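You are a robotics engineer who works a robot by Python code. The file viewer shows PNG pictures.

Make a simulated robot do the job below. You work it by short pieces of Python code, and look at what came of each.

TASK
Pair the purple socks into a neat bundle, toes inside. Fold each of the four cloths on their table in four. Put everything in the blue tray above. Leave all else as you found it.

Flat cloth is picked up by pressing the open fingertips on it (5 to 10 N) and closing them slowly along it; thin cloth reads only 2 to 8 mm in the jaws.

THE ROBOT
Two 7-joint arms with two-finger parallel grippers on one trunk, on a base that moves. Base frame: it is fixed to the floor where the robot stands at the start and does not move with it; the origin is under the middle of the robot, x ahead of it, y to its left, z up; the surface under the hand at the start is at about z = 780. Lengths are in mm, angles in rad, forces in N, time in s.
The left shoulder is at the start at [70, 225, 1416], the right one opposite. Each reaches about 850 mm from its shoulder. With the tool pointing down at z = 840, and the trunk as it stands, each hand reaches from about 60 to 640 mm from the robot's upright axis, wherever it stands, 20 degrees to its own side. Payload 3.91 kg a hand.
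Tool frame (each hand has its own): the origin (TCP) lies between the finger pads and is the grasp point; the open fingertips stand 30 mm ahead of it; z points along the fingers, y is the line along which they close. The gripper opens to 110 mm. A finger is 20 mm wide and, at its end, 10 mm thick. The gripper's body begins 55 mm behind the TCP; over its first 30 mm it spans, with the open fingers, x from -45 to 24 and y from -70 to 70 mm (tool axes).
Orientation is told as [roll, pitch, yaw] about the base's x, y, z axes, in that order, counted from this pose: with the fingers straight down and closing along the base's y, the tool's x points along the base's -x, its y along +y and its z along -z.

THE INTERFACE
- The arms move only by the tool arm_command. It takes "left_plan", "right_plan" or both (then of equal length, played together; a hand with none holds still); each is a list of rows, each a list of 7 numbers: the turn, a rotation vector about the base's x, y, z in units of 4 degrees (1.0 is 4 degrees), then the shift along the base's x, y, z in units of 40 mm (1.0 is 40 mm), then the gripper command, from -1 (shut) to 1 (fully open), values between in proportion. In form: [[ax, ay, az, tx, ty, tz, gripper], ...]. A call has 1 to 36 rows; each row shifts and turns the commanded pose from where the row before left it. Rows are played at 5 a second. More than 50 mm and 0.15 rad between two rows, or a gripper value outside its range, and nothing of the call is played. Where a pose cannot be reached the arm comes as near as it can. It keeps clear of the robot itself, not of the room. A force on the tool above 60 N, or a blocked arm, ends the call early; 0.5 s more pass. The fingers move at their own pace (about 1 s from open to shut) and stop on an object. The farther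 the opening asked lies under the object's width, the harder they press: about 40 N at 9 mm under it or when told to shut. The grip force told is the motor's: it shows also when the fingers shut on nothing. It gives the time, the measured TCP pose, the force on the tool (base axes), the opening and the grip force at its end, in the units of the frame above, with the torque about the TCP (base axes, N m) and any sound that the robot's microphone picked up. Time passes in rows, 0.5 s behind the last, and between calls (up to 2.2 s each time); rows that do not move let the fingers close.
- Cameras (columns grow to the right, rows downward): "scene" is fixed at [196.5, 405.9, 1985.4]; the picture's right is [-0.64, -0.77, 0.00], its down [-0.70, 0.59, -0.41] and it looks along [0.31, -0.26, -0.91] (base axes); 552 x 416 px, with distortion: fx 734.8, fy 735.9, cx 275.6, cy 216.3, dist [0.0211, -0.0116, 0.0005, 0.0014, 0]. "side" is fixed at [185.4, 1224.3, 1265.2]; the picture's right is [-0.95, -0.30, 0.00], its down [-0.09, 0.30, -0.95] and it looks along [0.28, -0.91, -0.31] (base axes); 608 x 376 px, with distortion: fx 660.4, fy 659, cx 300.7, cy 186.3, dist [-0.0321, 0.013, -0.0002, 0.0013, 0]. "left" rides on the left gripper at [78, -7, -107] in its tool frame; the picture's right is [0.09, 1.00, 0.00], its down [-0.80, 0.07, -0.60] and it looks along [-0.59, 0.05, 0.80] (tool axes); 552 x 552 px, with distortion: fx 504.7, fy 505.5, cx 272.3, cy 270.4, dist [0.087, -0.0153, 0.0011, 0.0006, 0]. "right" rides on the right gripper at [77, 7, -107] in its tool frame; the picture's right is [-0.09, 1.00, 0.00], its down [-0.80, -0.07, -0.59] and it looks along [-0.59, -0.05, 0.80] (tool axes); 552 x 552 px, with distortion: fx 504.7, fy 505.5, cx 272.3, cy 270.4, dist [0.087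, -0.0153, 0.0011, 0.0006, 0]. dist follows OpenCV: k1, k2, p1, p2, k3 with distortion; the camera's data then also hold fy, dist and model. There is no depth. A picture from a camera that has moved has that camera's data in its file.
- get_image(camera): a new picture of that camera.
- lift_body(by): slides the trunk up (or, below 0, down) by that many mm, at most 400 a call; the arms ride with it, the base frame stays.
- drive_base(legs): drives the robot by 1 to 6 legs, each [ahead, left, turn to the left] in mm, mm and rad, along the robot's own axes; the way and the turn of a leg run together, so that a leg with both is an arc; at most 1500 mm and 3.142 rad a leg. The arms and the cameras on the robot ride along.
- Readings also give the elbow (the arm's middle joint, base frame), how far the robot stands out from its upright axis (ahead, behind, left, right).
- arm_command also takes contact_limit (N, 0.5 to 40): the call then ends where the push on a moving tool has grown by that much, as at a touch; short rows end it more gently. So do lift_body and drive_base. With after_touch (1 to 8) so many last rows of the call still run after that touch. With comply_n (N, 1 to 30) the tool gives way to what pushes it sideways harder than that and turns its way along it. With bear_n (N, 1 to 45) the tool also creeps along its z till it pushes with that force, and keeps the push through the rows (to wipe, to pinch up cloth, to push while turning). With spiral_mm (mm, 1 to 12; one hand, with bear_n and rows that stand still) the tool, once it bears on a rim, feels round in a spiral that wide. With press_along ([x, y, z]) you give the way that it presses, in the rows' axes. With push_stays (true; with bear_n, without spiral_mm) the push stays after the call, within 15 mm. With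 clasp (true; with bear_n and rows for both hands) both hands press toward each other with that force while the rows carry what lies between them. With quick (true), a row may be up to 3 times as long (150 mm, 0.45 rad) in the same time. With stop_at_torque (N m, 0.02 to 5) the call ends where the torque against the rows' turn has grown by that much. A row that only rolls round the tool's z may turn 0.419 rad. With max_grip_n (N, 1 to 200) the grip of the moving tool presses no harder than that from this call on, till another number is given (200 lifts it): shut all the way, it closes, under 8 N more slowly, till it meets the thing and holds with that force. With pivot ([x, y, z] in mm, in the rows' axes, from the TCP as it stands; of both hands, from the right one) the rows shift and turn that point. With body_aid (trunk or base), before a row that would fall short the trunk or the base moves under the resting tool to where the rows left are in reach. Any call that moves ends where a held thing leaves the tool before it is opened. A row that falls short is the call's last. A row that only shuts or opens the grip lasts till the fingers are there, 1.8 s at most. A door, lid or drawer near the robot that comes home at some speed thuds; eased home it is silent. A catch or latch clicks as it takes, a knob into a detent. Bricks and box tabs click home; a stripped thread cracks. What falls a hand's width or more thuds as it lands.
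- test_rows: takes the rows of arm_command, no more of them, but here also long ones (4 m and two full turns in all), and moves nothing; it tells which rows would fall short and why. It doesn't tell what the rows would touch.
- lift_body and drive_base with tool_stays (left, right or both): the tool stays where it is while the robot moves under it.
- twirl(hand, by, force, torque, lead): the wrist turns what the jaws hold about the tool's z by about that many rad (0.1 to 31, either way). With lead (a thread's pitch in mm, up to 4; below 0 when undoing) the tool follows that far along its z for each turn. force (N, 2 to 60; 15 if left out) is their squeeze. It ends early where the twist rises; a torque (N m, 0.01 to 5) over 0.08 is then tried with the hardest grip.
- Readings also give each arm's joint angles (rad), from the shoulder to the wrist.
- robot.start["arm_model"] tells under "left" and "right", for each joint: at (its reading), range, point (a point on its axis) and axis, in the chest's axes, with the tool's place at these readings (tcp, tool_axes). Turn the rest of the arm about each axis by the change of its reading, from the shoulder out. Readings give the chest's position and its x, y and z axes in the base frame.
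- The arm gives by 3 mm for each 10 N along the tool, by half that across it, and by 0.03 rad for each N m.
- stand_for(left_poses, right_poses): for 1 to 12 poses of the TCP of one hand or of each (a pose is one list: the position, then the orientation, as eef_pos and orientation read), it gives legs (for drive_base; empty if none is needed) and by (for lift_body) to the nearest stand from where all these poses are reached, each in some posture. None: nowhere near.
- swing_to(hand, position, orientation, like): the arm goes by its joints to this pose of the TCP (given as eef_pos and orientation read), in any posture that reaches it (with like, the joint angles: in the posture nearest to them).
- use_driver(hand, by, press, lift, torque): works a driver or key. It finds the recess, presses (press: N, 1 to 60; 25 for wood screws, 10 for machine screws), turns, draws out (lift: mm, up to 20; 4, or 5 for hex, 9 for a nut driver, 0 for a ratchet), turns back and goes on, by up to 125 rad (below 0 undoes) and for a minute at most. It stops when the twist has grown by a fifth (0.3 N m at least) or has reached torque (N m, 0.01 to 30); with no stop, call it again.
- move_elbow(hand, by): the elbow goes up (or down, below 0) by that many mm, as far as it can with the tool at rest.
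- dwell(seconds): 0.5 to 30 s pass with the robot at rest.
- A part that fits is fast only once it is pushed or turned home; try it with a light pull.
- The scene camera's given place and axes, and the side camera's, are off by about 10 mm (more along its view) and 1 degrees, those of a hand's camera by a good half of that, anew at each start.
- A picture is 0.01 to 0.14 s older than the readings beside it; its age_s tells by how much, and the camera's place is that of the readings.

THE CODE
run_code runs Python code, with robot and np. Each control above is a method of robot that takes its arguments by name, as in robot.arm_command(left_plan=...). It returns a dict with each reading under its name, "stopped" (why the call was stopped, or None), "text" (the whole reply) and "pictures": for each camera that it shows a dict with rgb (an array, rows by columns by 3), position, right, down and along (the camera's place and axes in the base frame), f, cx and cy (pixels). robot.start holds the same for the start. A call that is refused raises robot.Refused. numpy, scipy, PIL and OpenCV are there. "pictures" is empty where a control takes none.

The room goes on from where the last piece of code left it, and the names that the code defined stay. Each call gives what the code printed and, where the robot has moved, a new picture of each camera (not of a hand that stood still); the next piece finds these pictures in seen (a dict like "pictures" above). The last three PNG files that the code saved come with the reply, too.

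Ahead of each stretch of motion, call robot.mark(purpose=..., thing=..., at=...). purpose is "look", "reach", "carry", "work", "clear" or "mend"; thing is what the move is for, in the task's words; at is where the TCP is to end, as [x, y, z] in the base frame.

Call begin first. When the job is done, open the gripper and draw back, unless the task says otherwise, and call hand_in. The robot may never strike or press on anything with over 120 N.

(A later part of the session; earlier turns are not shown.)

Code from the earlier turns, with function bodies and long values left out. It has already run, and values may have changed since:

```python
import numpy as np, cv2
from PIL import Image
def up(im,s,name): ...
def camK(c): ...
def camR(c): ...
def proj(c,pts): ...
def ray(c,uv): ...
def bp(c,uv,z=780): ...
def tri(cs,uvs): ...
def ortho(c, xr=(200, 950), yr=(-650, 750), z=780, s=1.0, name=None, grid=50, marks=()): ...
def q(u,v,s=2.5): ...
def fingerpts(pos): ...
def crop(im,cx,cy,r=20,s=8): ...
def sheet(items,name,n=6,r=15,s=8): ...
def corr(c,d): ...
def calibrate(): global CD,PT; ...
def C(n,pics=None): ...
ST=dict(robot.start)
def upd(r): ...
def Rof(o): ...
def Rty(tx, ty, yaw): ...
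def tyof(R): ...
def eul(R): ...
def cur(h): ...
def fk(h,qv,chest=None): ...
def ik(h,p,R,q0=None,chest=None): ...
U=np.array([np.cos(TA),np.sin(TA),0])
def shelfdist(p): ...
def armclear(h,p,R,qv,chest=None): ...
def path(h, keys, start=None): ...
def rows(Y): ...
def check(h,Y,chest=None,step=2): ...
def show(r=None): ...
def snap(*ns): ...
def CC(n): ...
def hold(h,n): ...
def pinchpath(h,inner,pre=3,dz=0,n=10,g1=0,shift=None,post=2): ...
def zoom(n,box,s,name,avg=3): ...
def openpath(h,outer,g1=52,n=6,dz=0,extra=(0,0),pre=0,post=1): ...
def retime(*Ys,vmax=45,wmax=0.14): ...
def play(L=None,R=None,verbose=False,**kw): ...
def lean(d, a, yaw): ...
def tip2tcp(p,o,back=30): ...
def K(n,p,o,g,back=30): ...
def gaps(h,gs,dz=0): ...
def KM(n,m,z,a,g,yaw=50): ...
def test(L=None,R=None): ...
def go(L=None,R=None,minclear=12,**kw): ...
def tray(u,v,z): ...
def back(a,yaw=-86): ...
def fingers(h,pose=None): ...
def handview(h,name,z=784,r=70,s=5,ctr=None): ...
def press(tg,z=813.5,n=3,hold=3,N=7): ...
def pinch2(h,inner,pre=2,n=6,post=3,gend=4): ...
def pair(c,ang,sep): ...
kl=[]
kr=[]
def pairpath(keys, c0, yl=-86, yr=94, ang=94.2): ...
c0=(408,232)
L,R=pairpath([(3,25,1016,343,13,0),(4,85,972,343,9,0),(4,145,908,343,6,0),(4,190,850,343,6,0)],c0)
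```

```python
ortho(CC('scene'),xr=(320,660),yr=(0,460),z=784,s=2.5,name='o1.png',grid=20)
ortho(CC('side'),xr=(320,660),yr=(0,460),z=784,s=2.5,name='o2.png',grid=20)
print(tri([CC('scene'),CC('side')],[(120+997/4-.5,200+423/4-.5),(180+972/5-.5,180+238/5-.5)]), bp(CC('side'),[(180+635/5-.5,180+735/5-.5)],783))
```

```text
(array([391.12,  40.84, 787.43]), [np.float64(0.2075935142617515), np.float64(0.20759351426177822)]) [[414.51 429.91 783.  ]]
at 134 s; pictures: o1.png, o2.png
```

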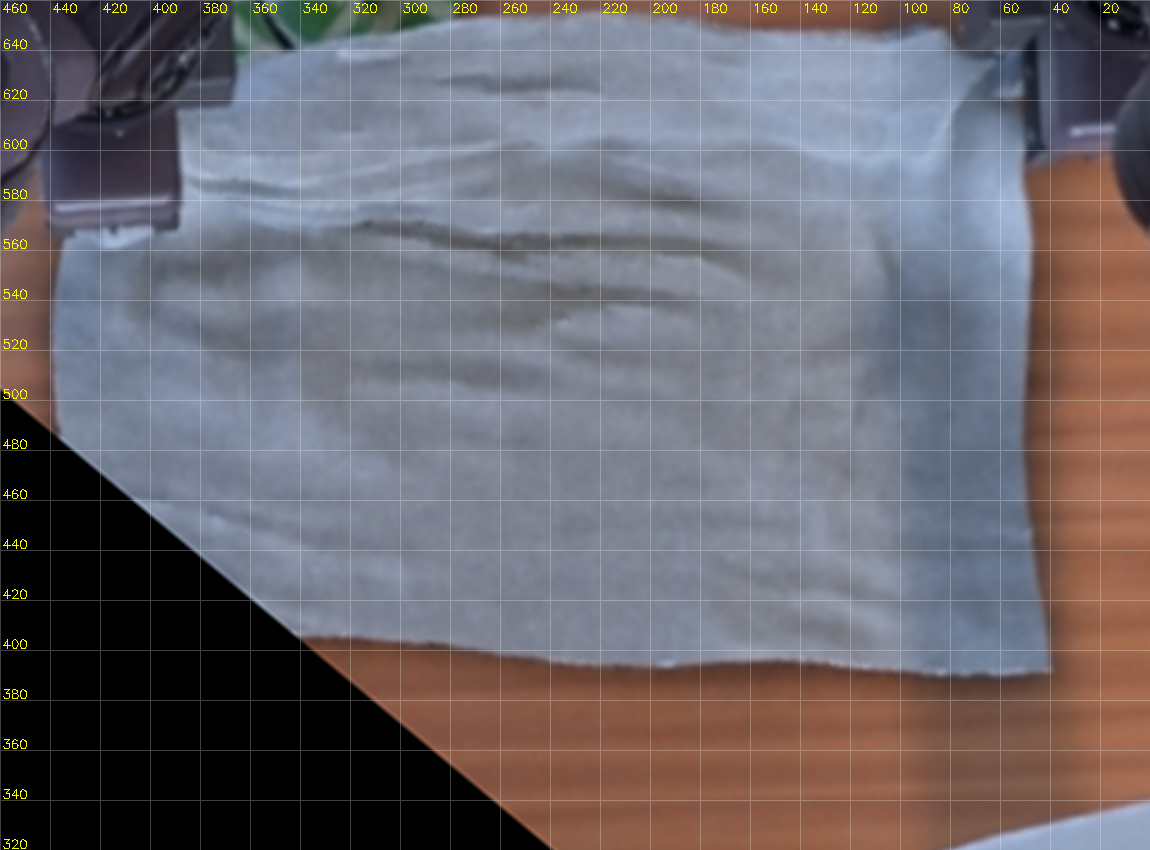

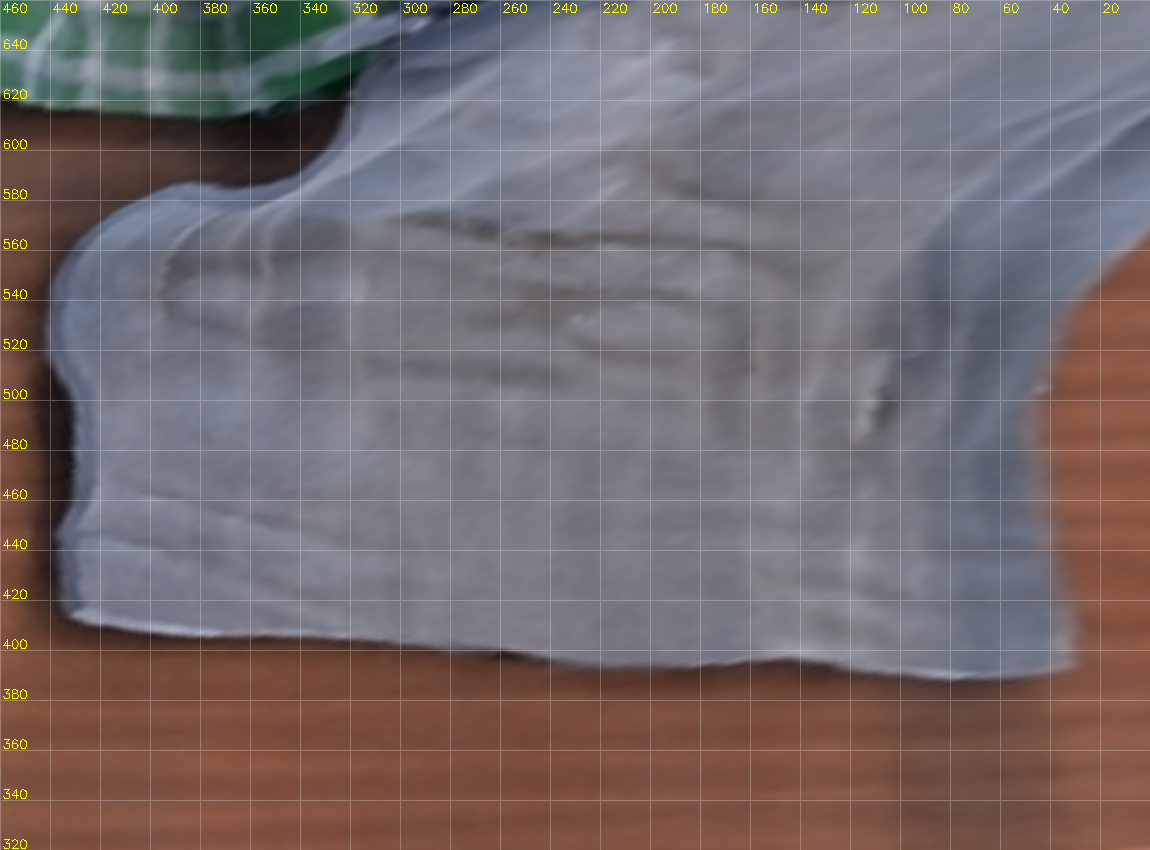

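```python
def pairpath2(keys):
    # keys: n, centre xy, angle, z of tips, sep, lean back, gap
    kl=[];kr=[]
    for n,c,ang,z,sep,a,g in keys:
        a_,b_=pair(c,ang,sep); d=[np.sin(np.radians(ang)),-np.cos(np.radians(ang))]
        kl.append(K(n,[*a_,z],lean(d,-a,ang-180),g)); kr.append(K(n,[*b_,z],lean(d,-a,ang),g))
    return path('left',kl),path('right',kr)
L,R=pairpath2([(4,(555,240),90,868,350,14,0),(3,(508,237),87.5,858,354,25,0),(3,(468,235),86.6,832,356,36,0),(4,(443,233),86.6,803,356,42,0)])
print(test(L,R))
go(L,R); show()
zoom('side',(180,180,440,350),5,'a.png'); zoom('scene',(120,200,420,416),4,'b.png')
```

```text
every row is in reach
left [433.2 411.6 825.5  -2.6 -41.7 -93.3] gap 3.1 grip 40.0 F [-0.3, -1.2, -0.3] elbow [146.0, 655.0, 1167.0]
right [412.1  56.5 825.4  -2.1 -41.7  86.7] gap 3.9 grip 10.3 F [-0.3, 0.8, 0.0] elbow [-5.0, 16.0, 1175.0]
t 137.1 stopped None base [99.6, 269.3, -0.002] chest [102.3, 265.6, 1416.7]
at 137 s; pictures: scene, right, left, side, a.png, b.png
```

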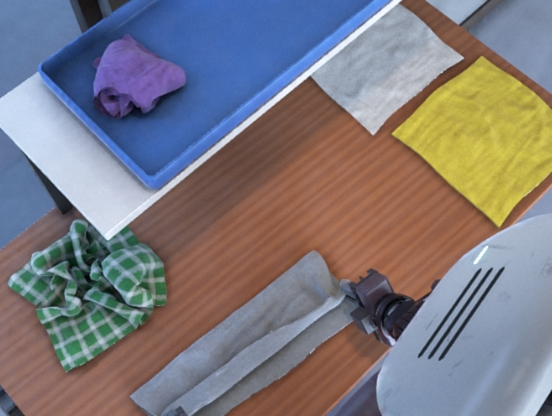

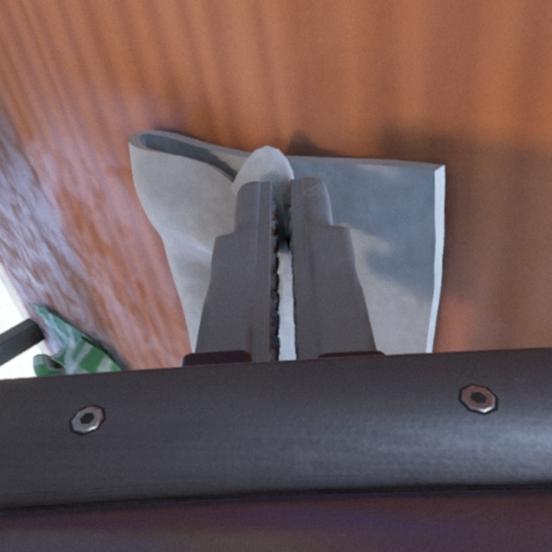

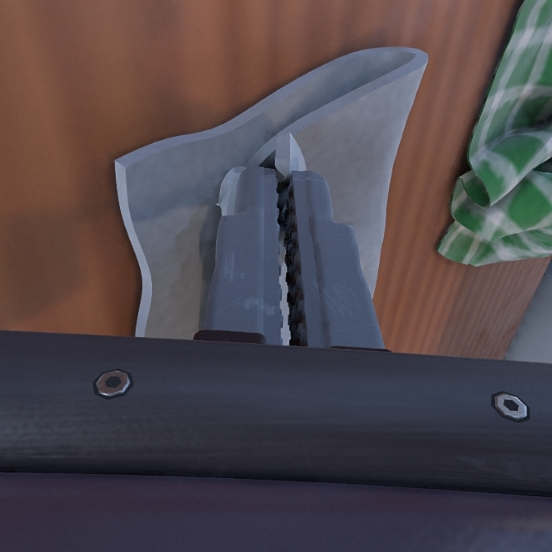

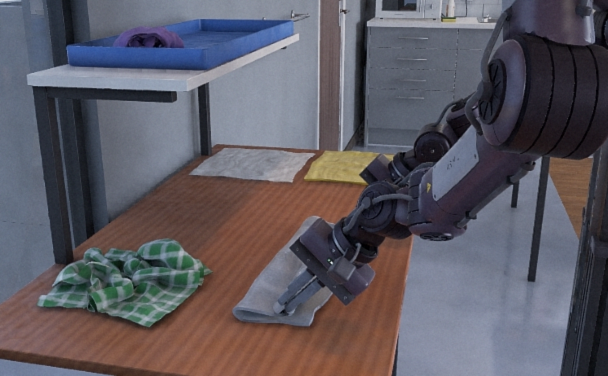

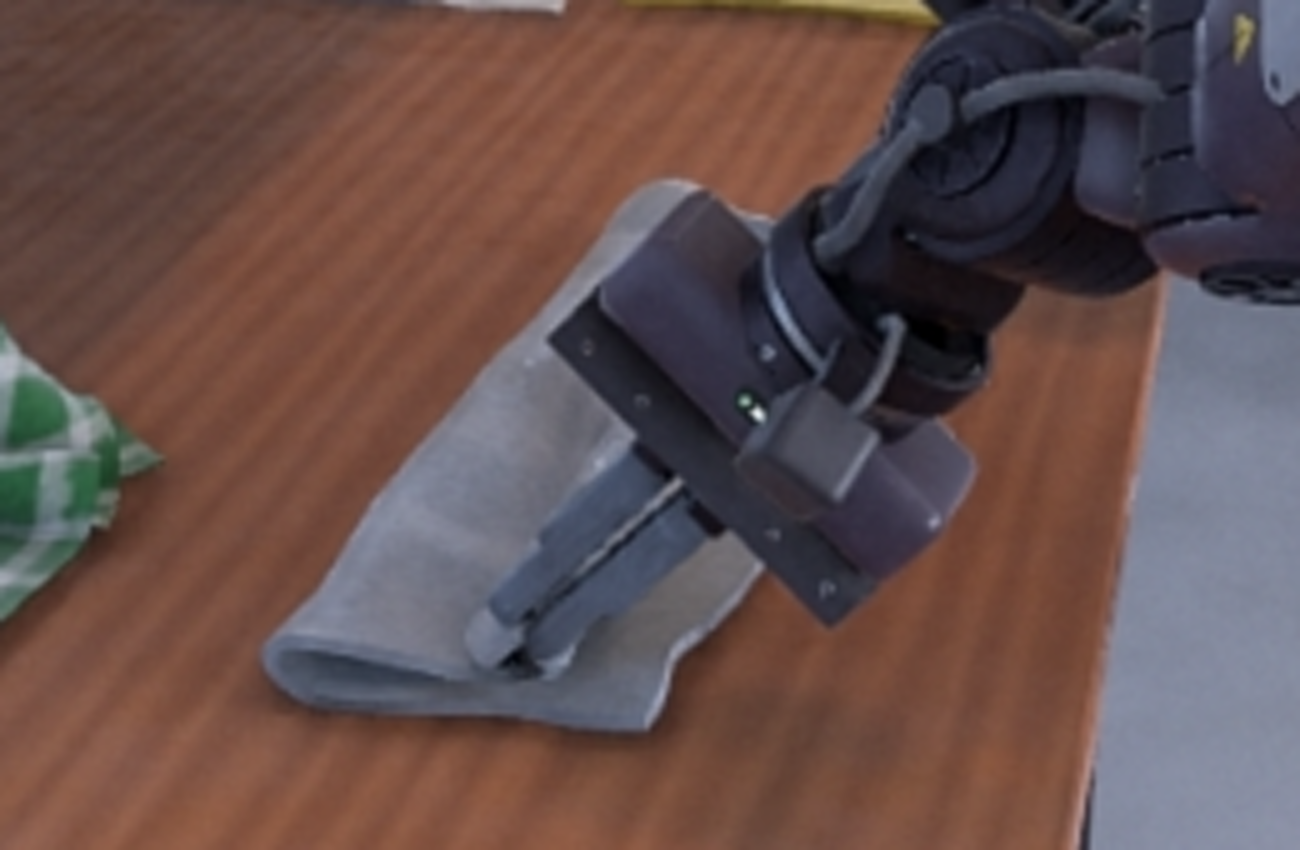

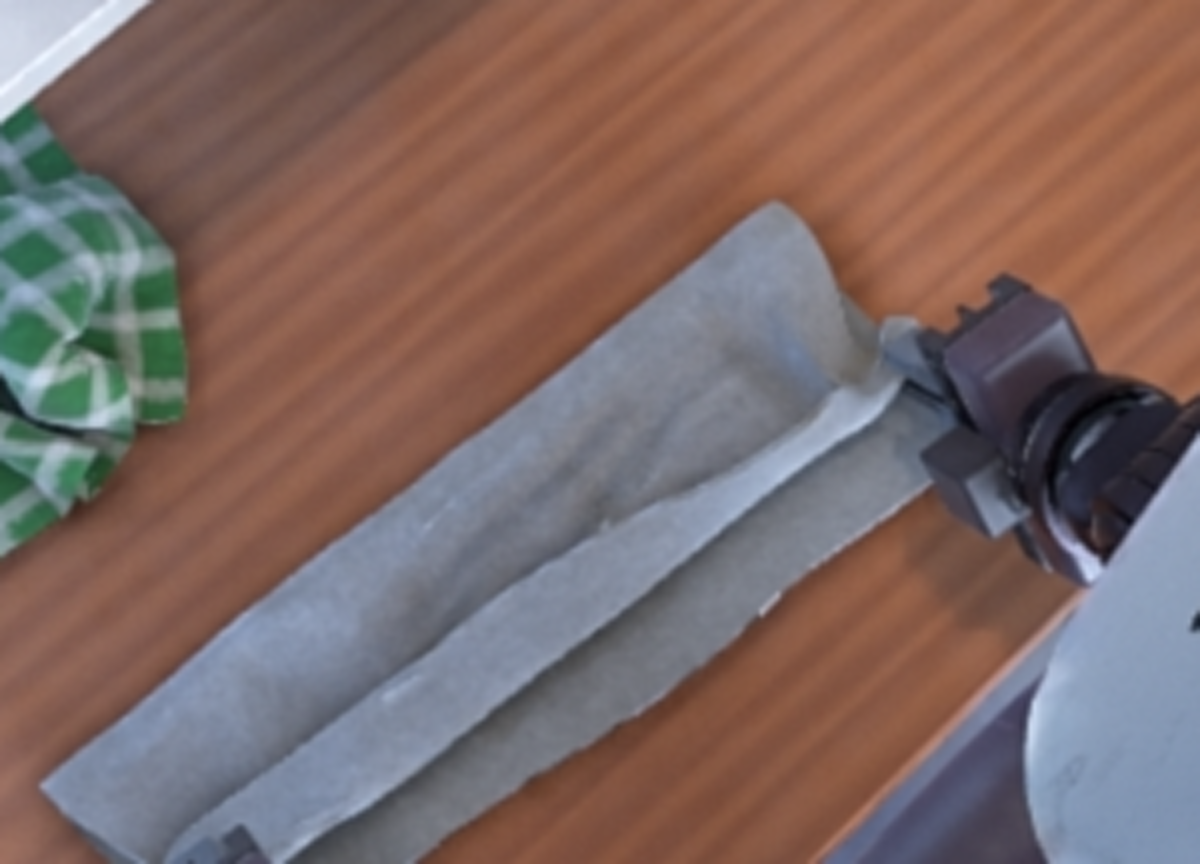

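```python
def relpath(h,keys):
    # keys: n, shift (base), dlean-rotvec(tx,ty) add, gap ; relative to the present pose
    s=cur(h); return path(h,[(n,*(s[:3]+np.array(d)),*(s[3:6]+np.array(dr)),g) for n,d,dr,g in keys])
def upaxis(h):
    y=Rty(*cur(h)[3:6])[:,1]; return y*np.sign(y[2])
robot.mark(purpose='clear',thing='grey cloth',at=[425,411,832])
Ls=[relpath(h,[(1,upaxis(h)*2+[0,0,-1],(0,0,0),14),(4,upaxis(h)*16+[0,0,-4],(0,0,0),40)]) for h in('left','right')]
go(*Ls); show()
zoom('side',(180,180,440,350),5,'a.png'); zoom('scene',(120,200,420,416),4,'b.png')
```

```text
left [445.6 410.7 832.   -2.5 -41.8 -93.2] gap 40.2 grip 0.1 F [-1.6, -0.6, 1.0] elbow [150.0, 655.0, 1167.0]
right [423.8  56.1 831.8  -2.4 -41.8  86.8] gap 41.0 grip 0.0 F [-1.7, 0.6, 1.7] elbow [-1.0, 20.0, 1172.0]
t 138.7 stopped None base [99.6, 269.2, -0.002] chest [102.1, 265.5, 1417.4]
at 139 s; pictures: scene, right, left, side, a.png, b.png
```

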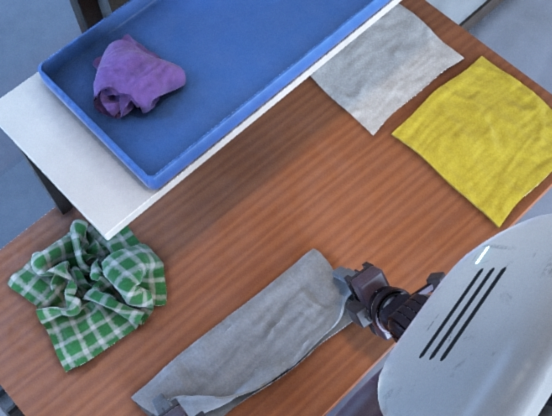

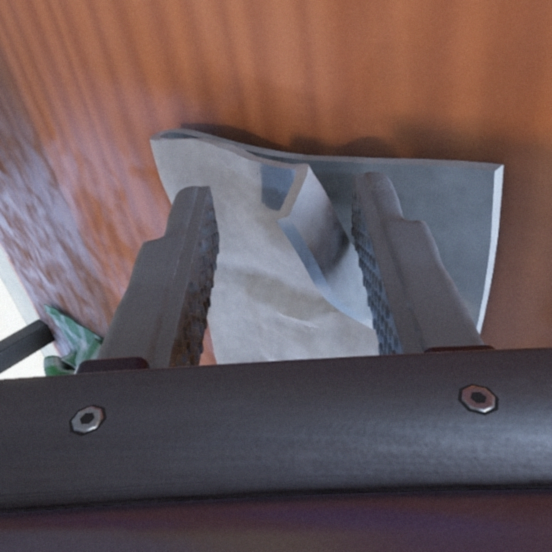

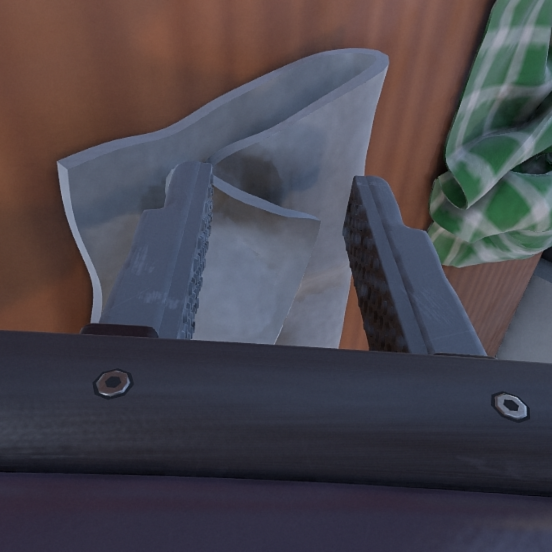

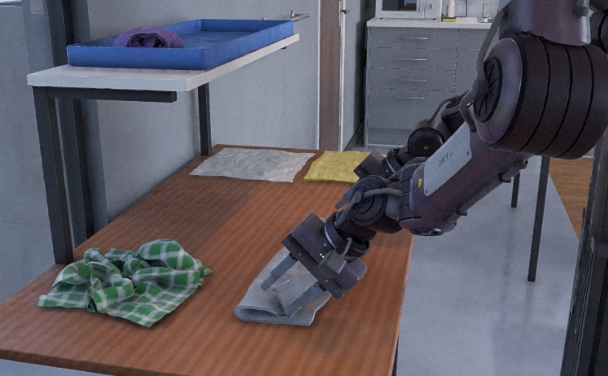

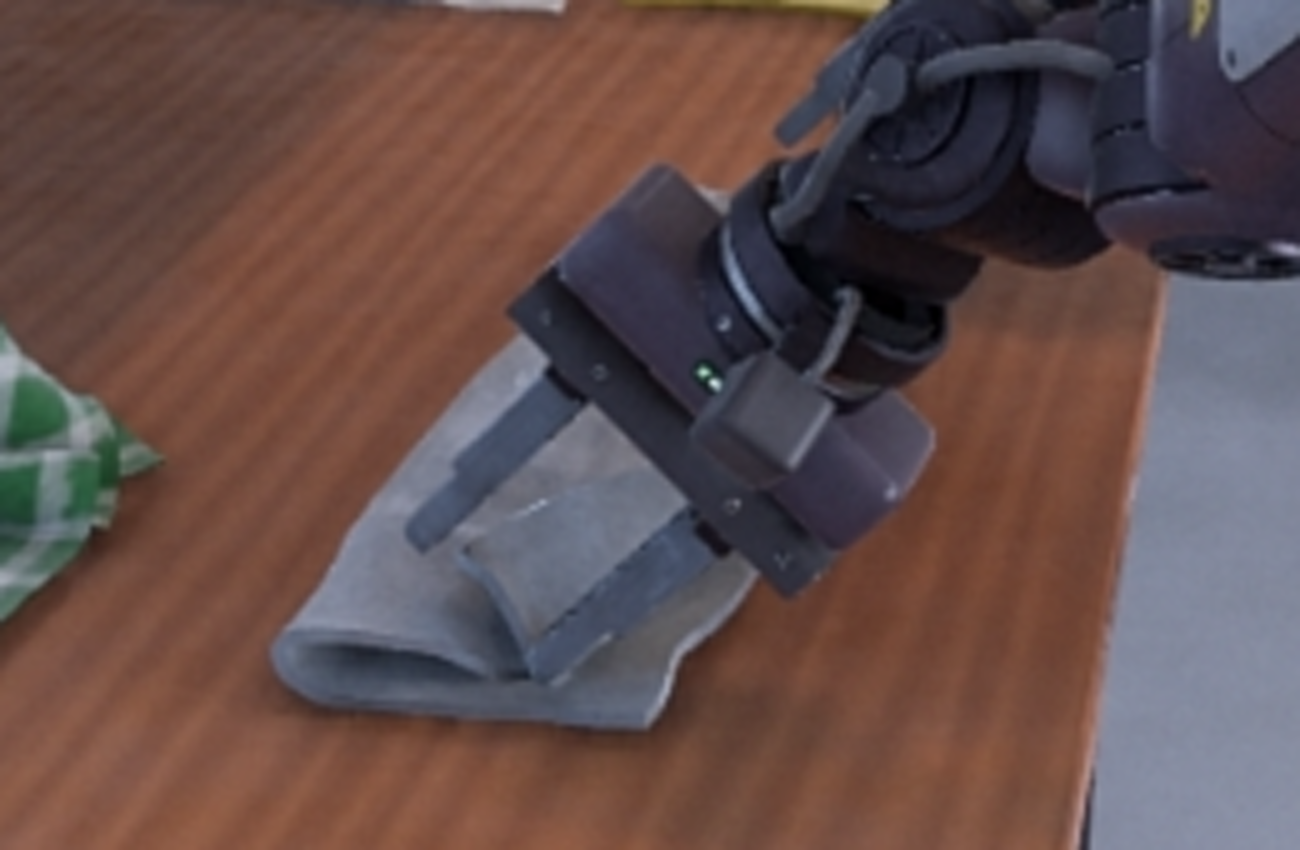

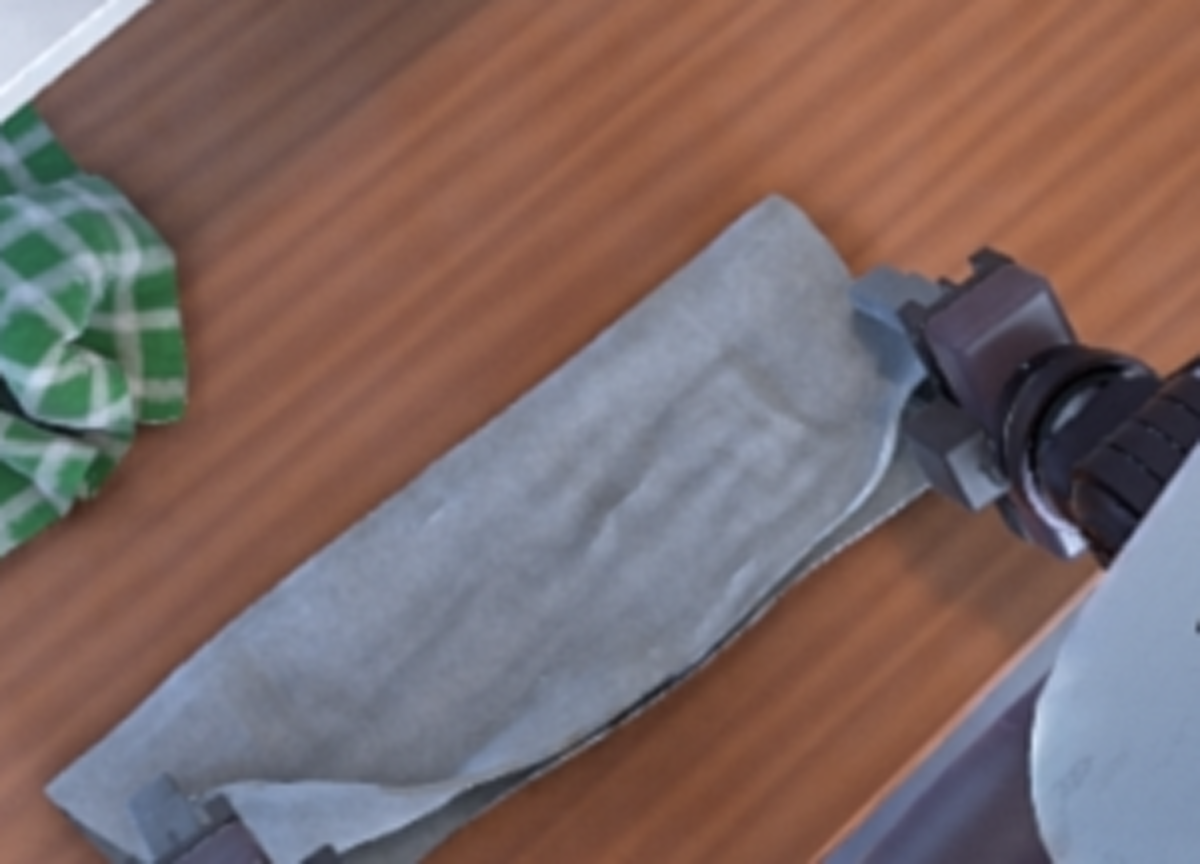

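```python
sl,sr=cur('left'),cur('right')
L=path('left',[(4,sl[0]-55,sl[1]+3,sl[2]+2,*sl[3:6],40),(3,sl[0]-72,sl[1]+12,sl[2]+35,*back(34,-88),40),(12,430,490,935,0,0,-20,37)])
R=path('right',[(4,sr[0]-55,sr[1]+3,sr[2]+2,*sr[3:6],40),(3,sr[0]-68,sr[1]+12,sr[2]+35,*back(34,82),42),(12,440,215,905,0,0,2,52)])
print(test(L,R))
go(L,R); show()
zoom('side',(180,180,440,350),5,'a.png'); zoom('scene',(120,200,420,416),4,'b.png')
```

```text
every row is in reach
left [430.  489.8 935.   -0.1   0.1 -19.8] gap 37.4 grip 0.1 F [1.8, 0.8, 1.2] elbow [67.0, 486.0, 1134.0]
right [441.2 215.  904.2  -0.1  -0.2   1.6] gap 51.1 grip 0.1 F [-0.3, -0.1, 2.6] elbow [180.1, 56.0, 1116.0]
t 143.3 stopped None base [99.6, 269.3, -0.002] chest [105.0, 266.0, 1416.1]
at 143 s; pictures: scene, right, left, side, a.png, b.png
```

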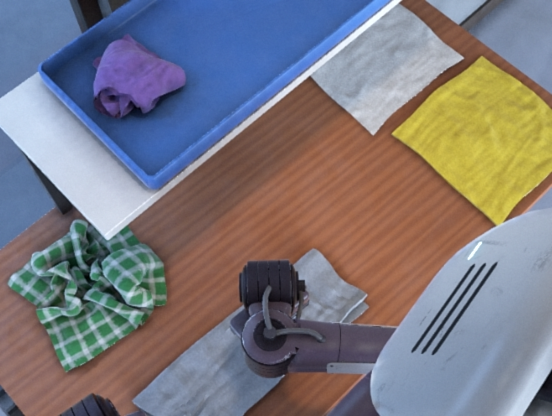

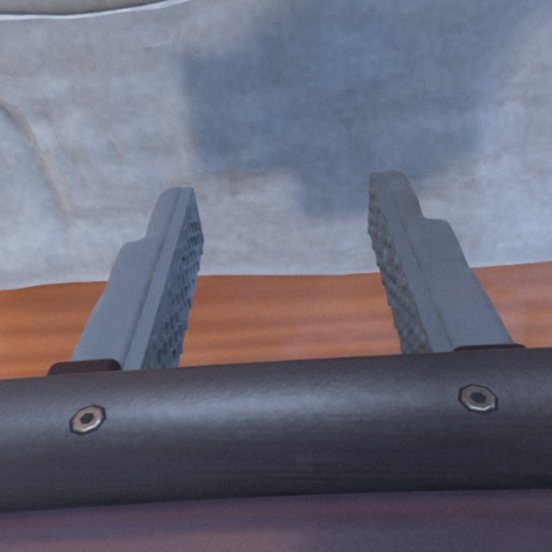

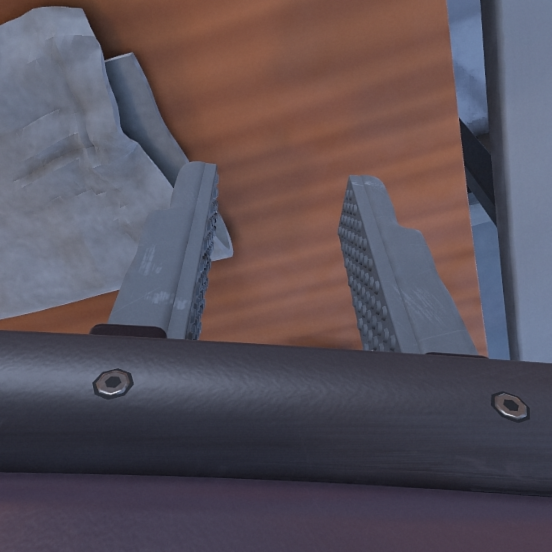

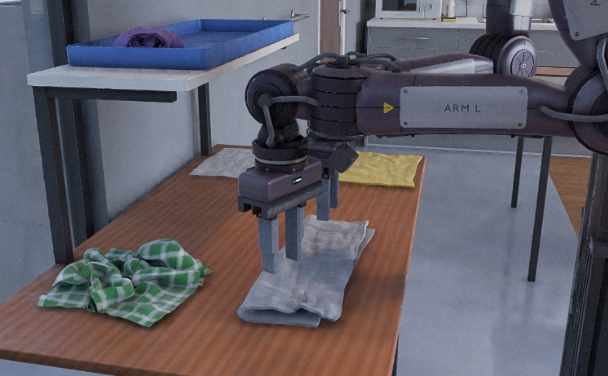

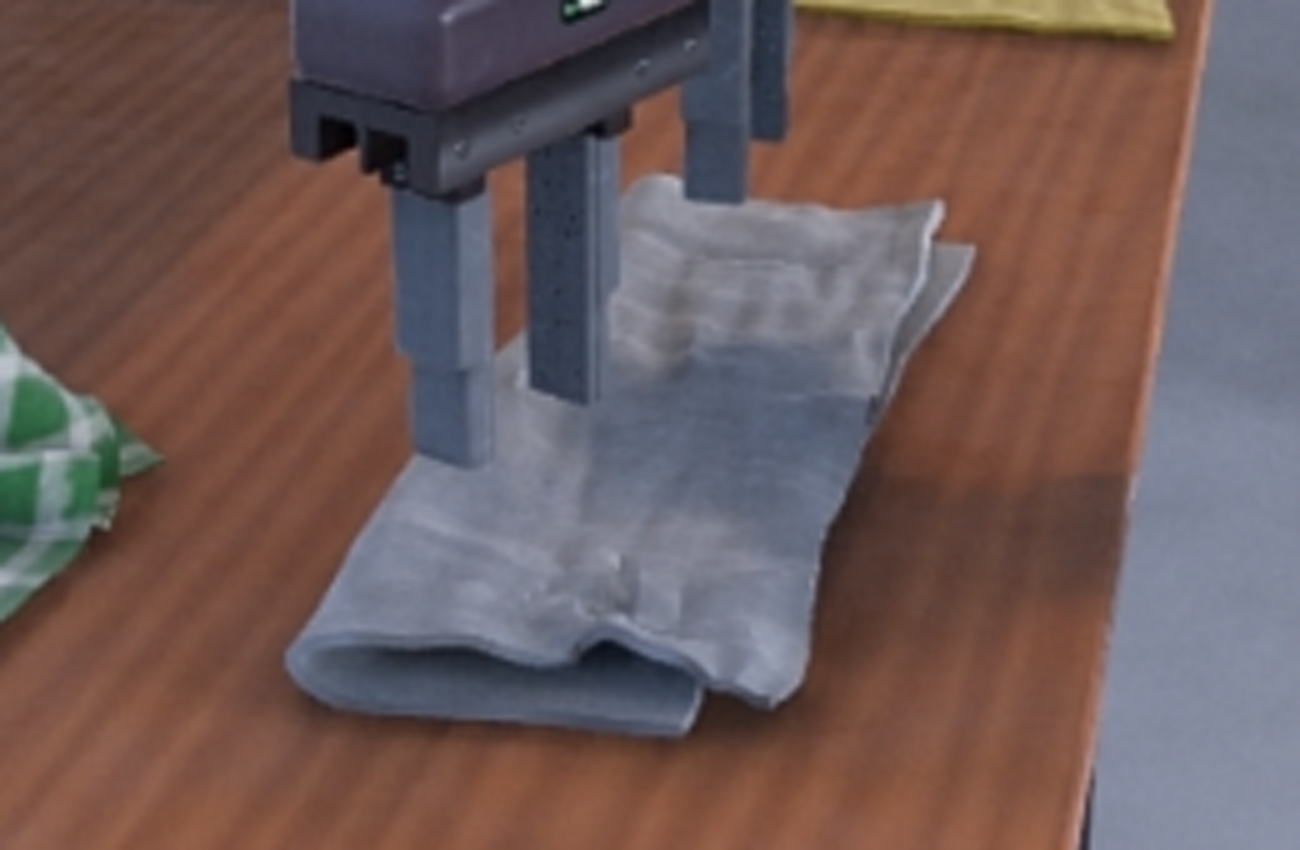

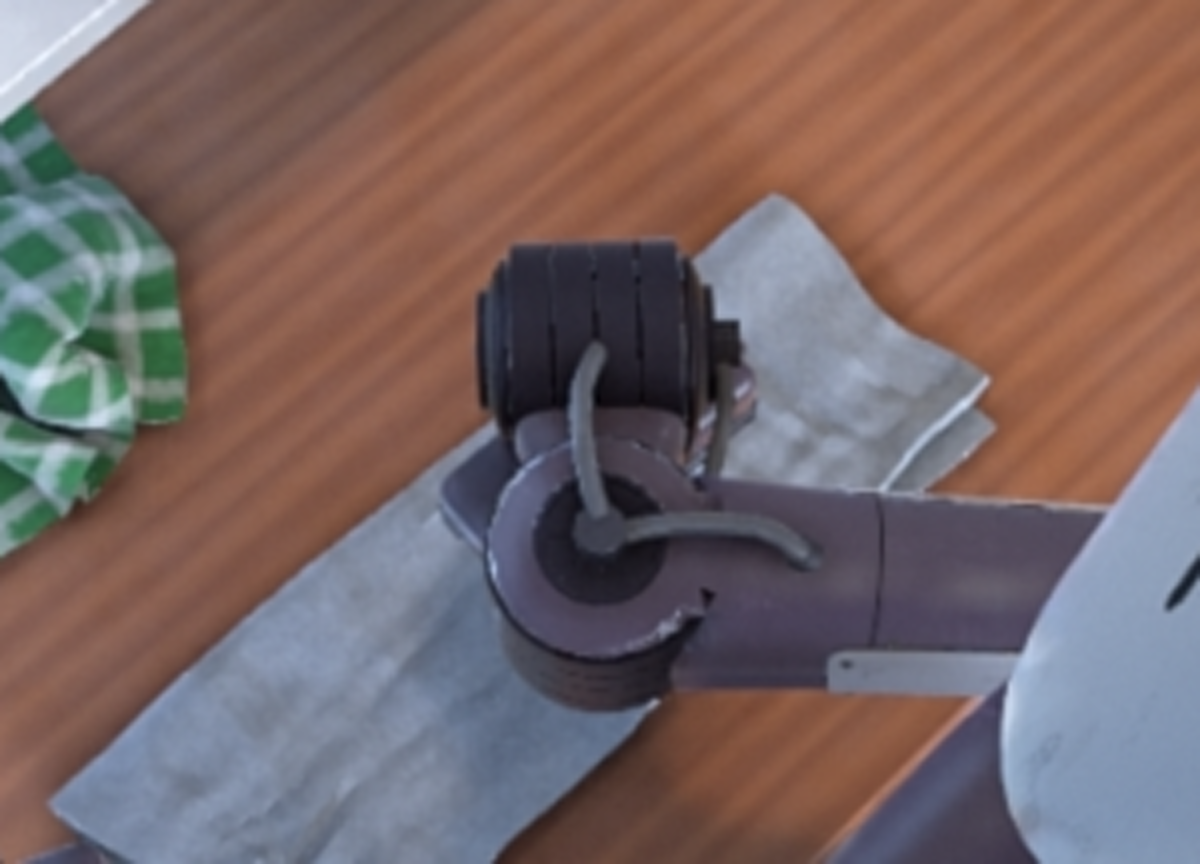

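```python
snap('left','right')
def mosaic(name,xr,yr,z=788,s=2.5,cams=('scene','side'),marks=()):
    ims=[]
    for c in cams:
        ortho(CC(c),xr=xr,yr=yr,z=z,s=s,name='_t.png',grid=20,marks=marks); ims.append(np.array(Image.open('_t.png')))
    import os; os.remove('_t.png')
    Image.fromarray(np.vstack(ims)).save(name)
mosaic('o1.png',(340,560),(0,480),cams=('scene','left'),s=3); mosaic('o2.png',(340,560),(0,480),cams=('side','right'),s=3)
```

```text
at 143 s; pictures: o1.png, o2.png
```

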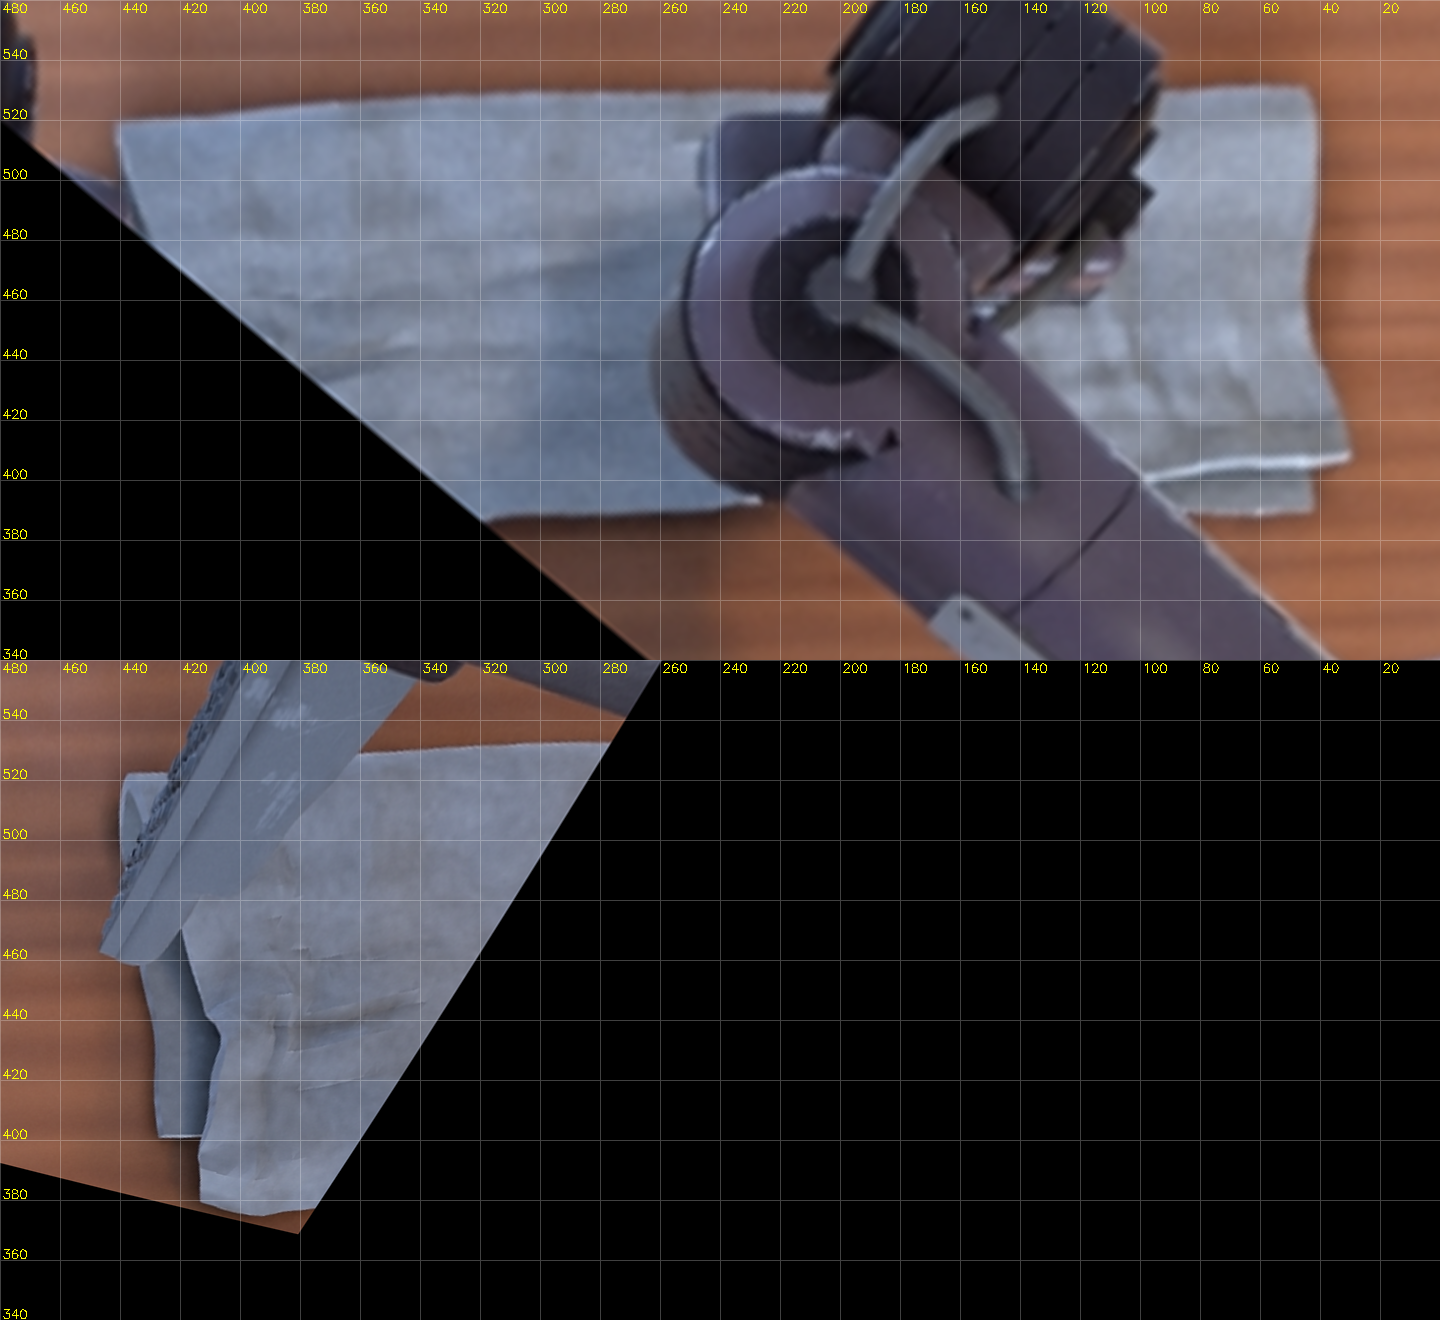

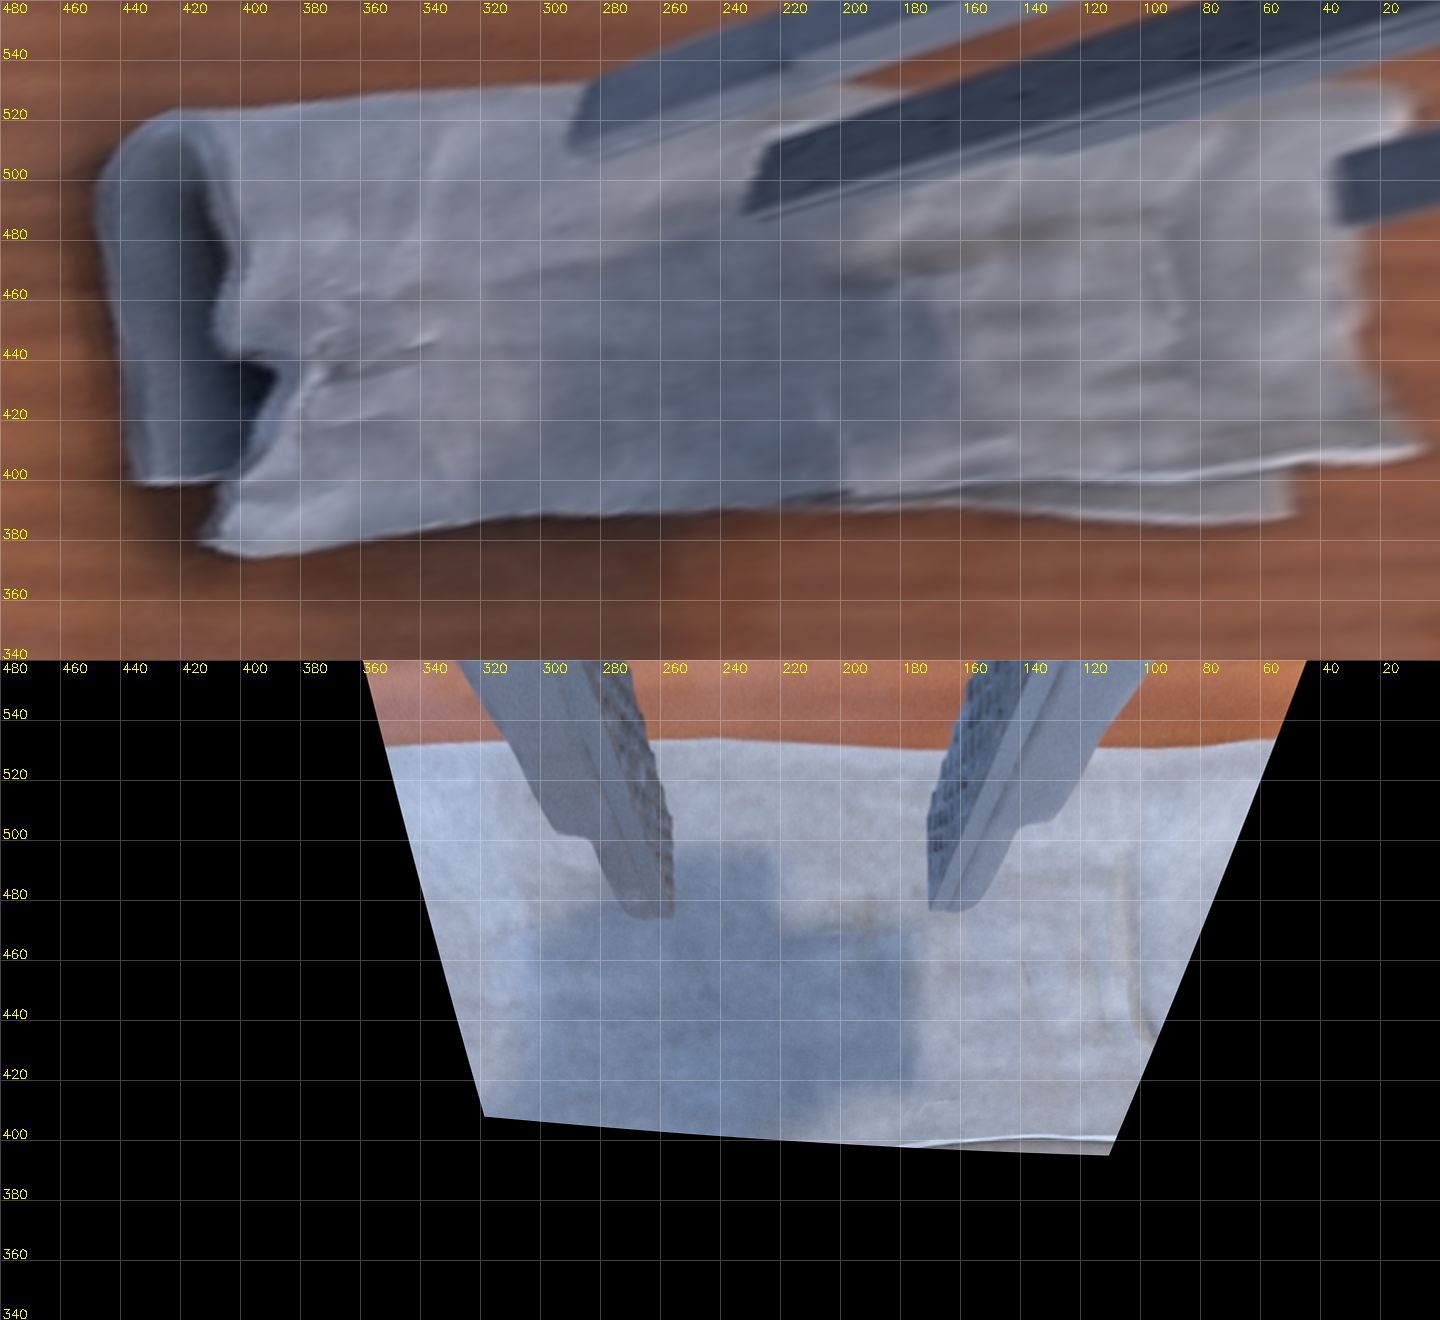

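```python
robot.mark(purpose='mend',thing='grey cloth',at=[408,385,822])
L=path('left',[(5,392,400,860,0,0,2,35),(4,387,389.5,826,0,0,4,35)])
go(L,None); handview('left','o1.png',z=786)
```

```text
at 146 s; pictures: scene, left, side, o1.png
```

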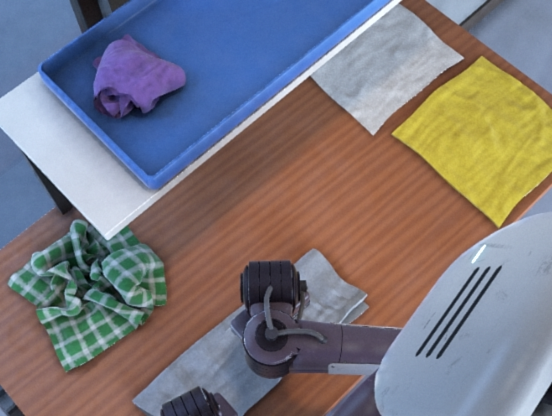

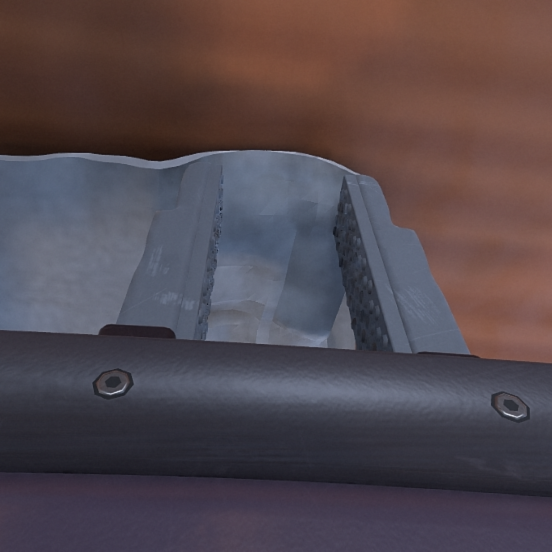

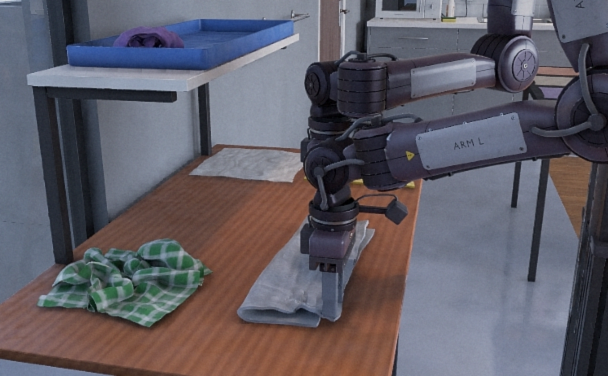

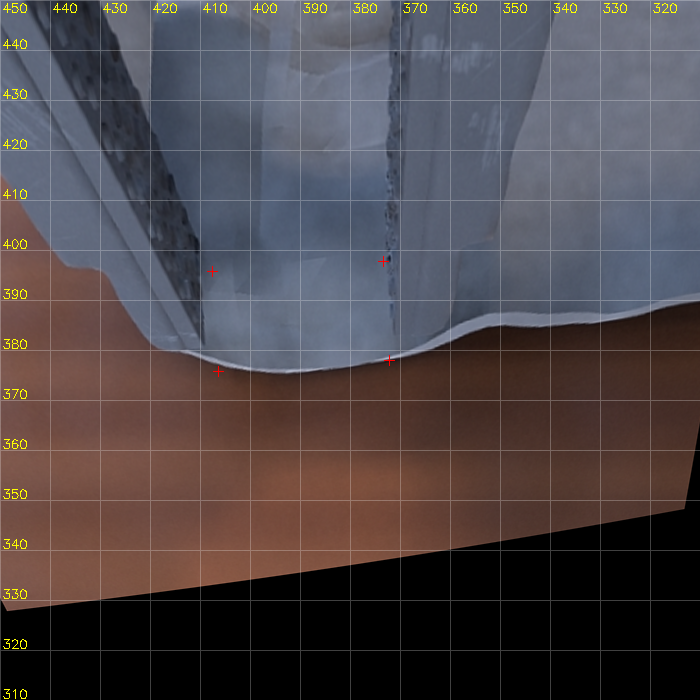

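```python
press({'left':[387,389.5]},z=813.5,hold=2)
play(pinch2('left',[0.07,-1]),None,bear_n=7); show()
s=cur('left')
L=path('left',[(3,s[0]+4,s[1]+4,842,0,0,3,0),(3,s[0]+22,s[1]+11,842,0,0,-1,0),(3,s[0]+24,s[1]+11,821,0,0,-2,0)])
go(L,None)
go(openpath('left',[0.03,1],g1=44,n=5,dz=0),None); show()
```

```text
pressed left [387.3 389.2 814.1] [-1.0, 1.0, 9.9]
left [388.9 375.1 813.9   0.1  -0.1   3.7] gap 3.5 grip 8.5 F [-0.7, 3.3, 10.1] elbow [81.0, 513.0, 1130.0]
right [440.  215.4 905.3   0.1  -0.4   1.8] gap 51.1 grip 0.1 F [0.0, 0.3, 1.9] elbow [179.0, 57.0, 1116.0]
t 154.1 stopped None base [99.6, 269.3, -0.002] chest [102.7, 266.0, 1416.1]
left [412.4 405.1 818.5  -0.1   0.3  -2.2] gap 43.7 grip 0.9 F [1.0, -0.2, 0.8] elbow [87.0, 508.0, 1128.0]
right [440.2 215.2 905.    0.1  -0.3   1.8] gap 51.1 grip 0.0 F [-0.2, 0.7, 2.2] elbow [179.0, 57.0, 1116.0]
t 158.4 stopped None base [99.6, 269.2, -0.002] chest [103.5, 265.7, 1416.0]
at 158 s; pictures: scene, left, side
```

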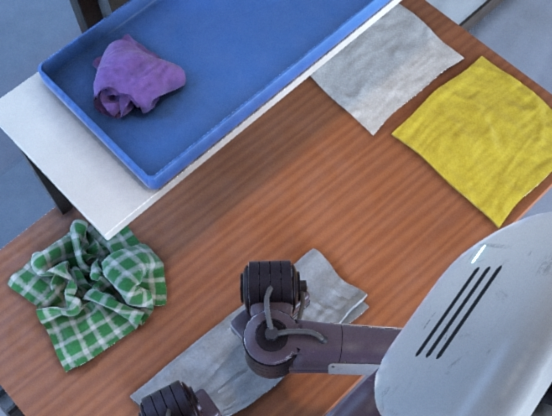

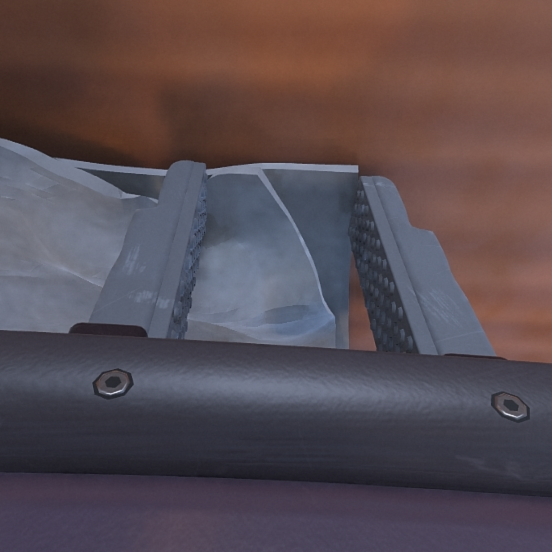

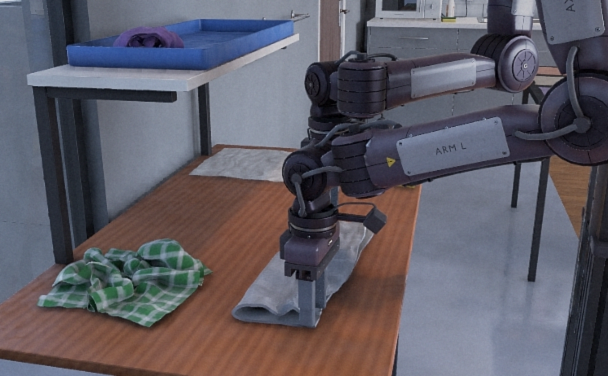

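```python
robot.mark(purpose='clear',thing='grey cloth',at=[425,480,925])
L=path('left',[(3,412,410,855,0,0,-2,44),(5,425,475,925,0,0,-20,37)])
go(L,None); snap('left','right'); zoom('side',(180,180,440,350),5,'a.png'); zoom('scene',None,1,None)
mosaic('o1.png',(340,560),(0,480),cams=('scene','left'),s=3); mosaic('o2.png',(340,560),(0,480),cams=('side','right'),s=3)
```

```text
at 161 s; pictures: scene, left, side, a.png, o1.png, o2.png
```

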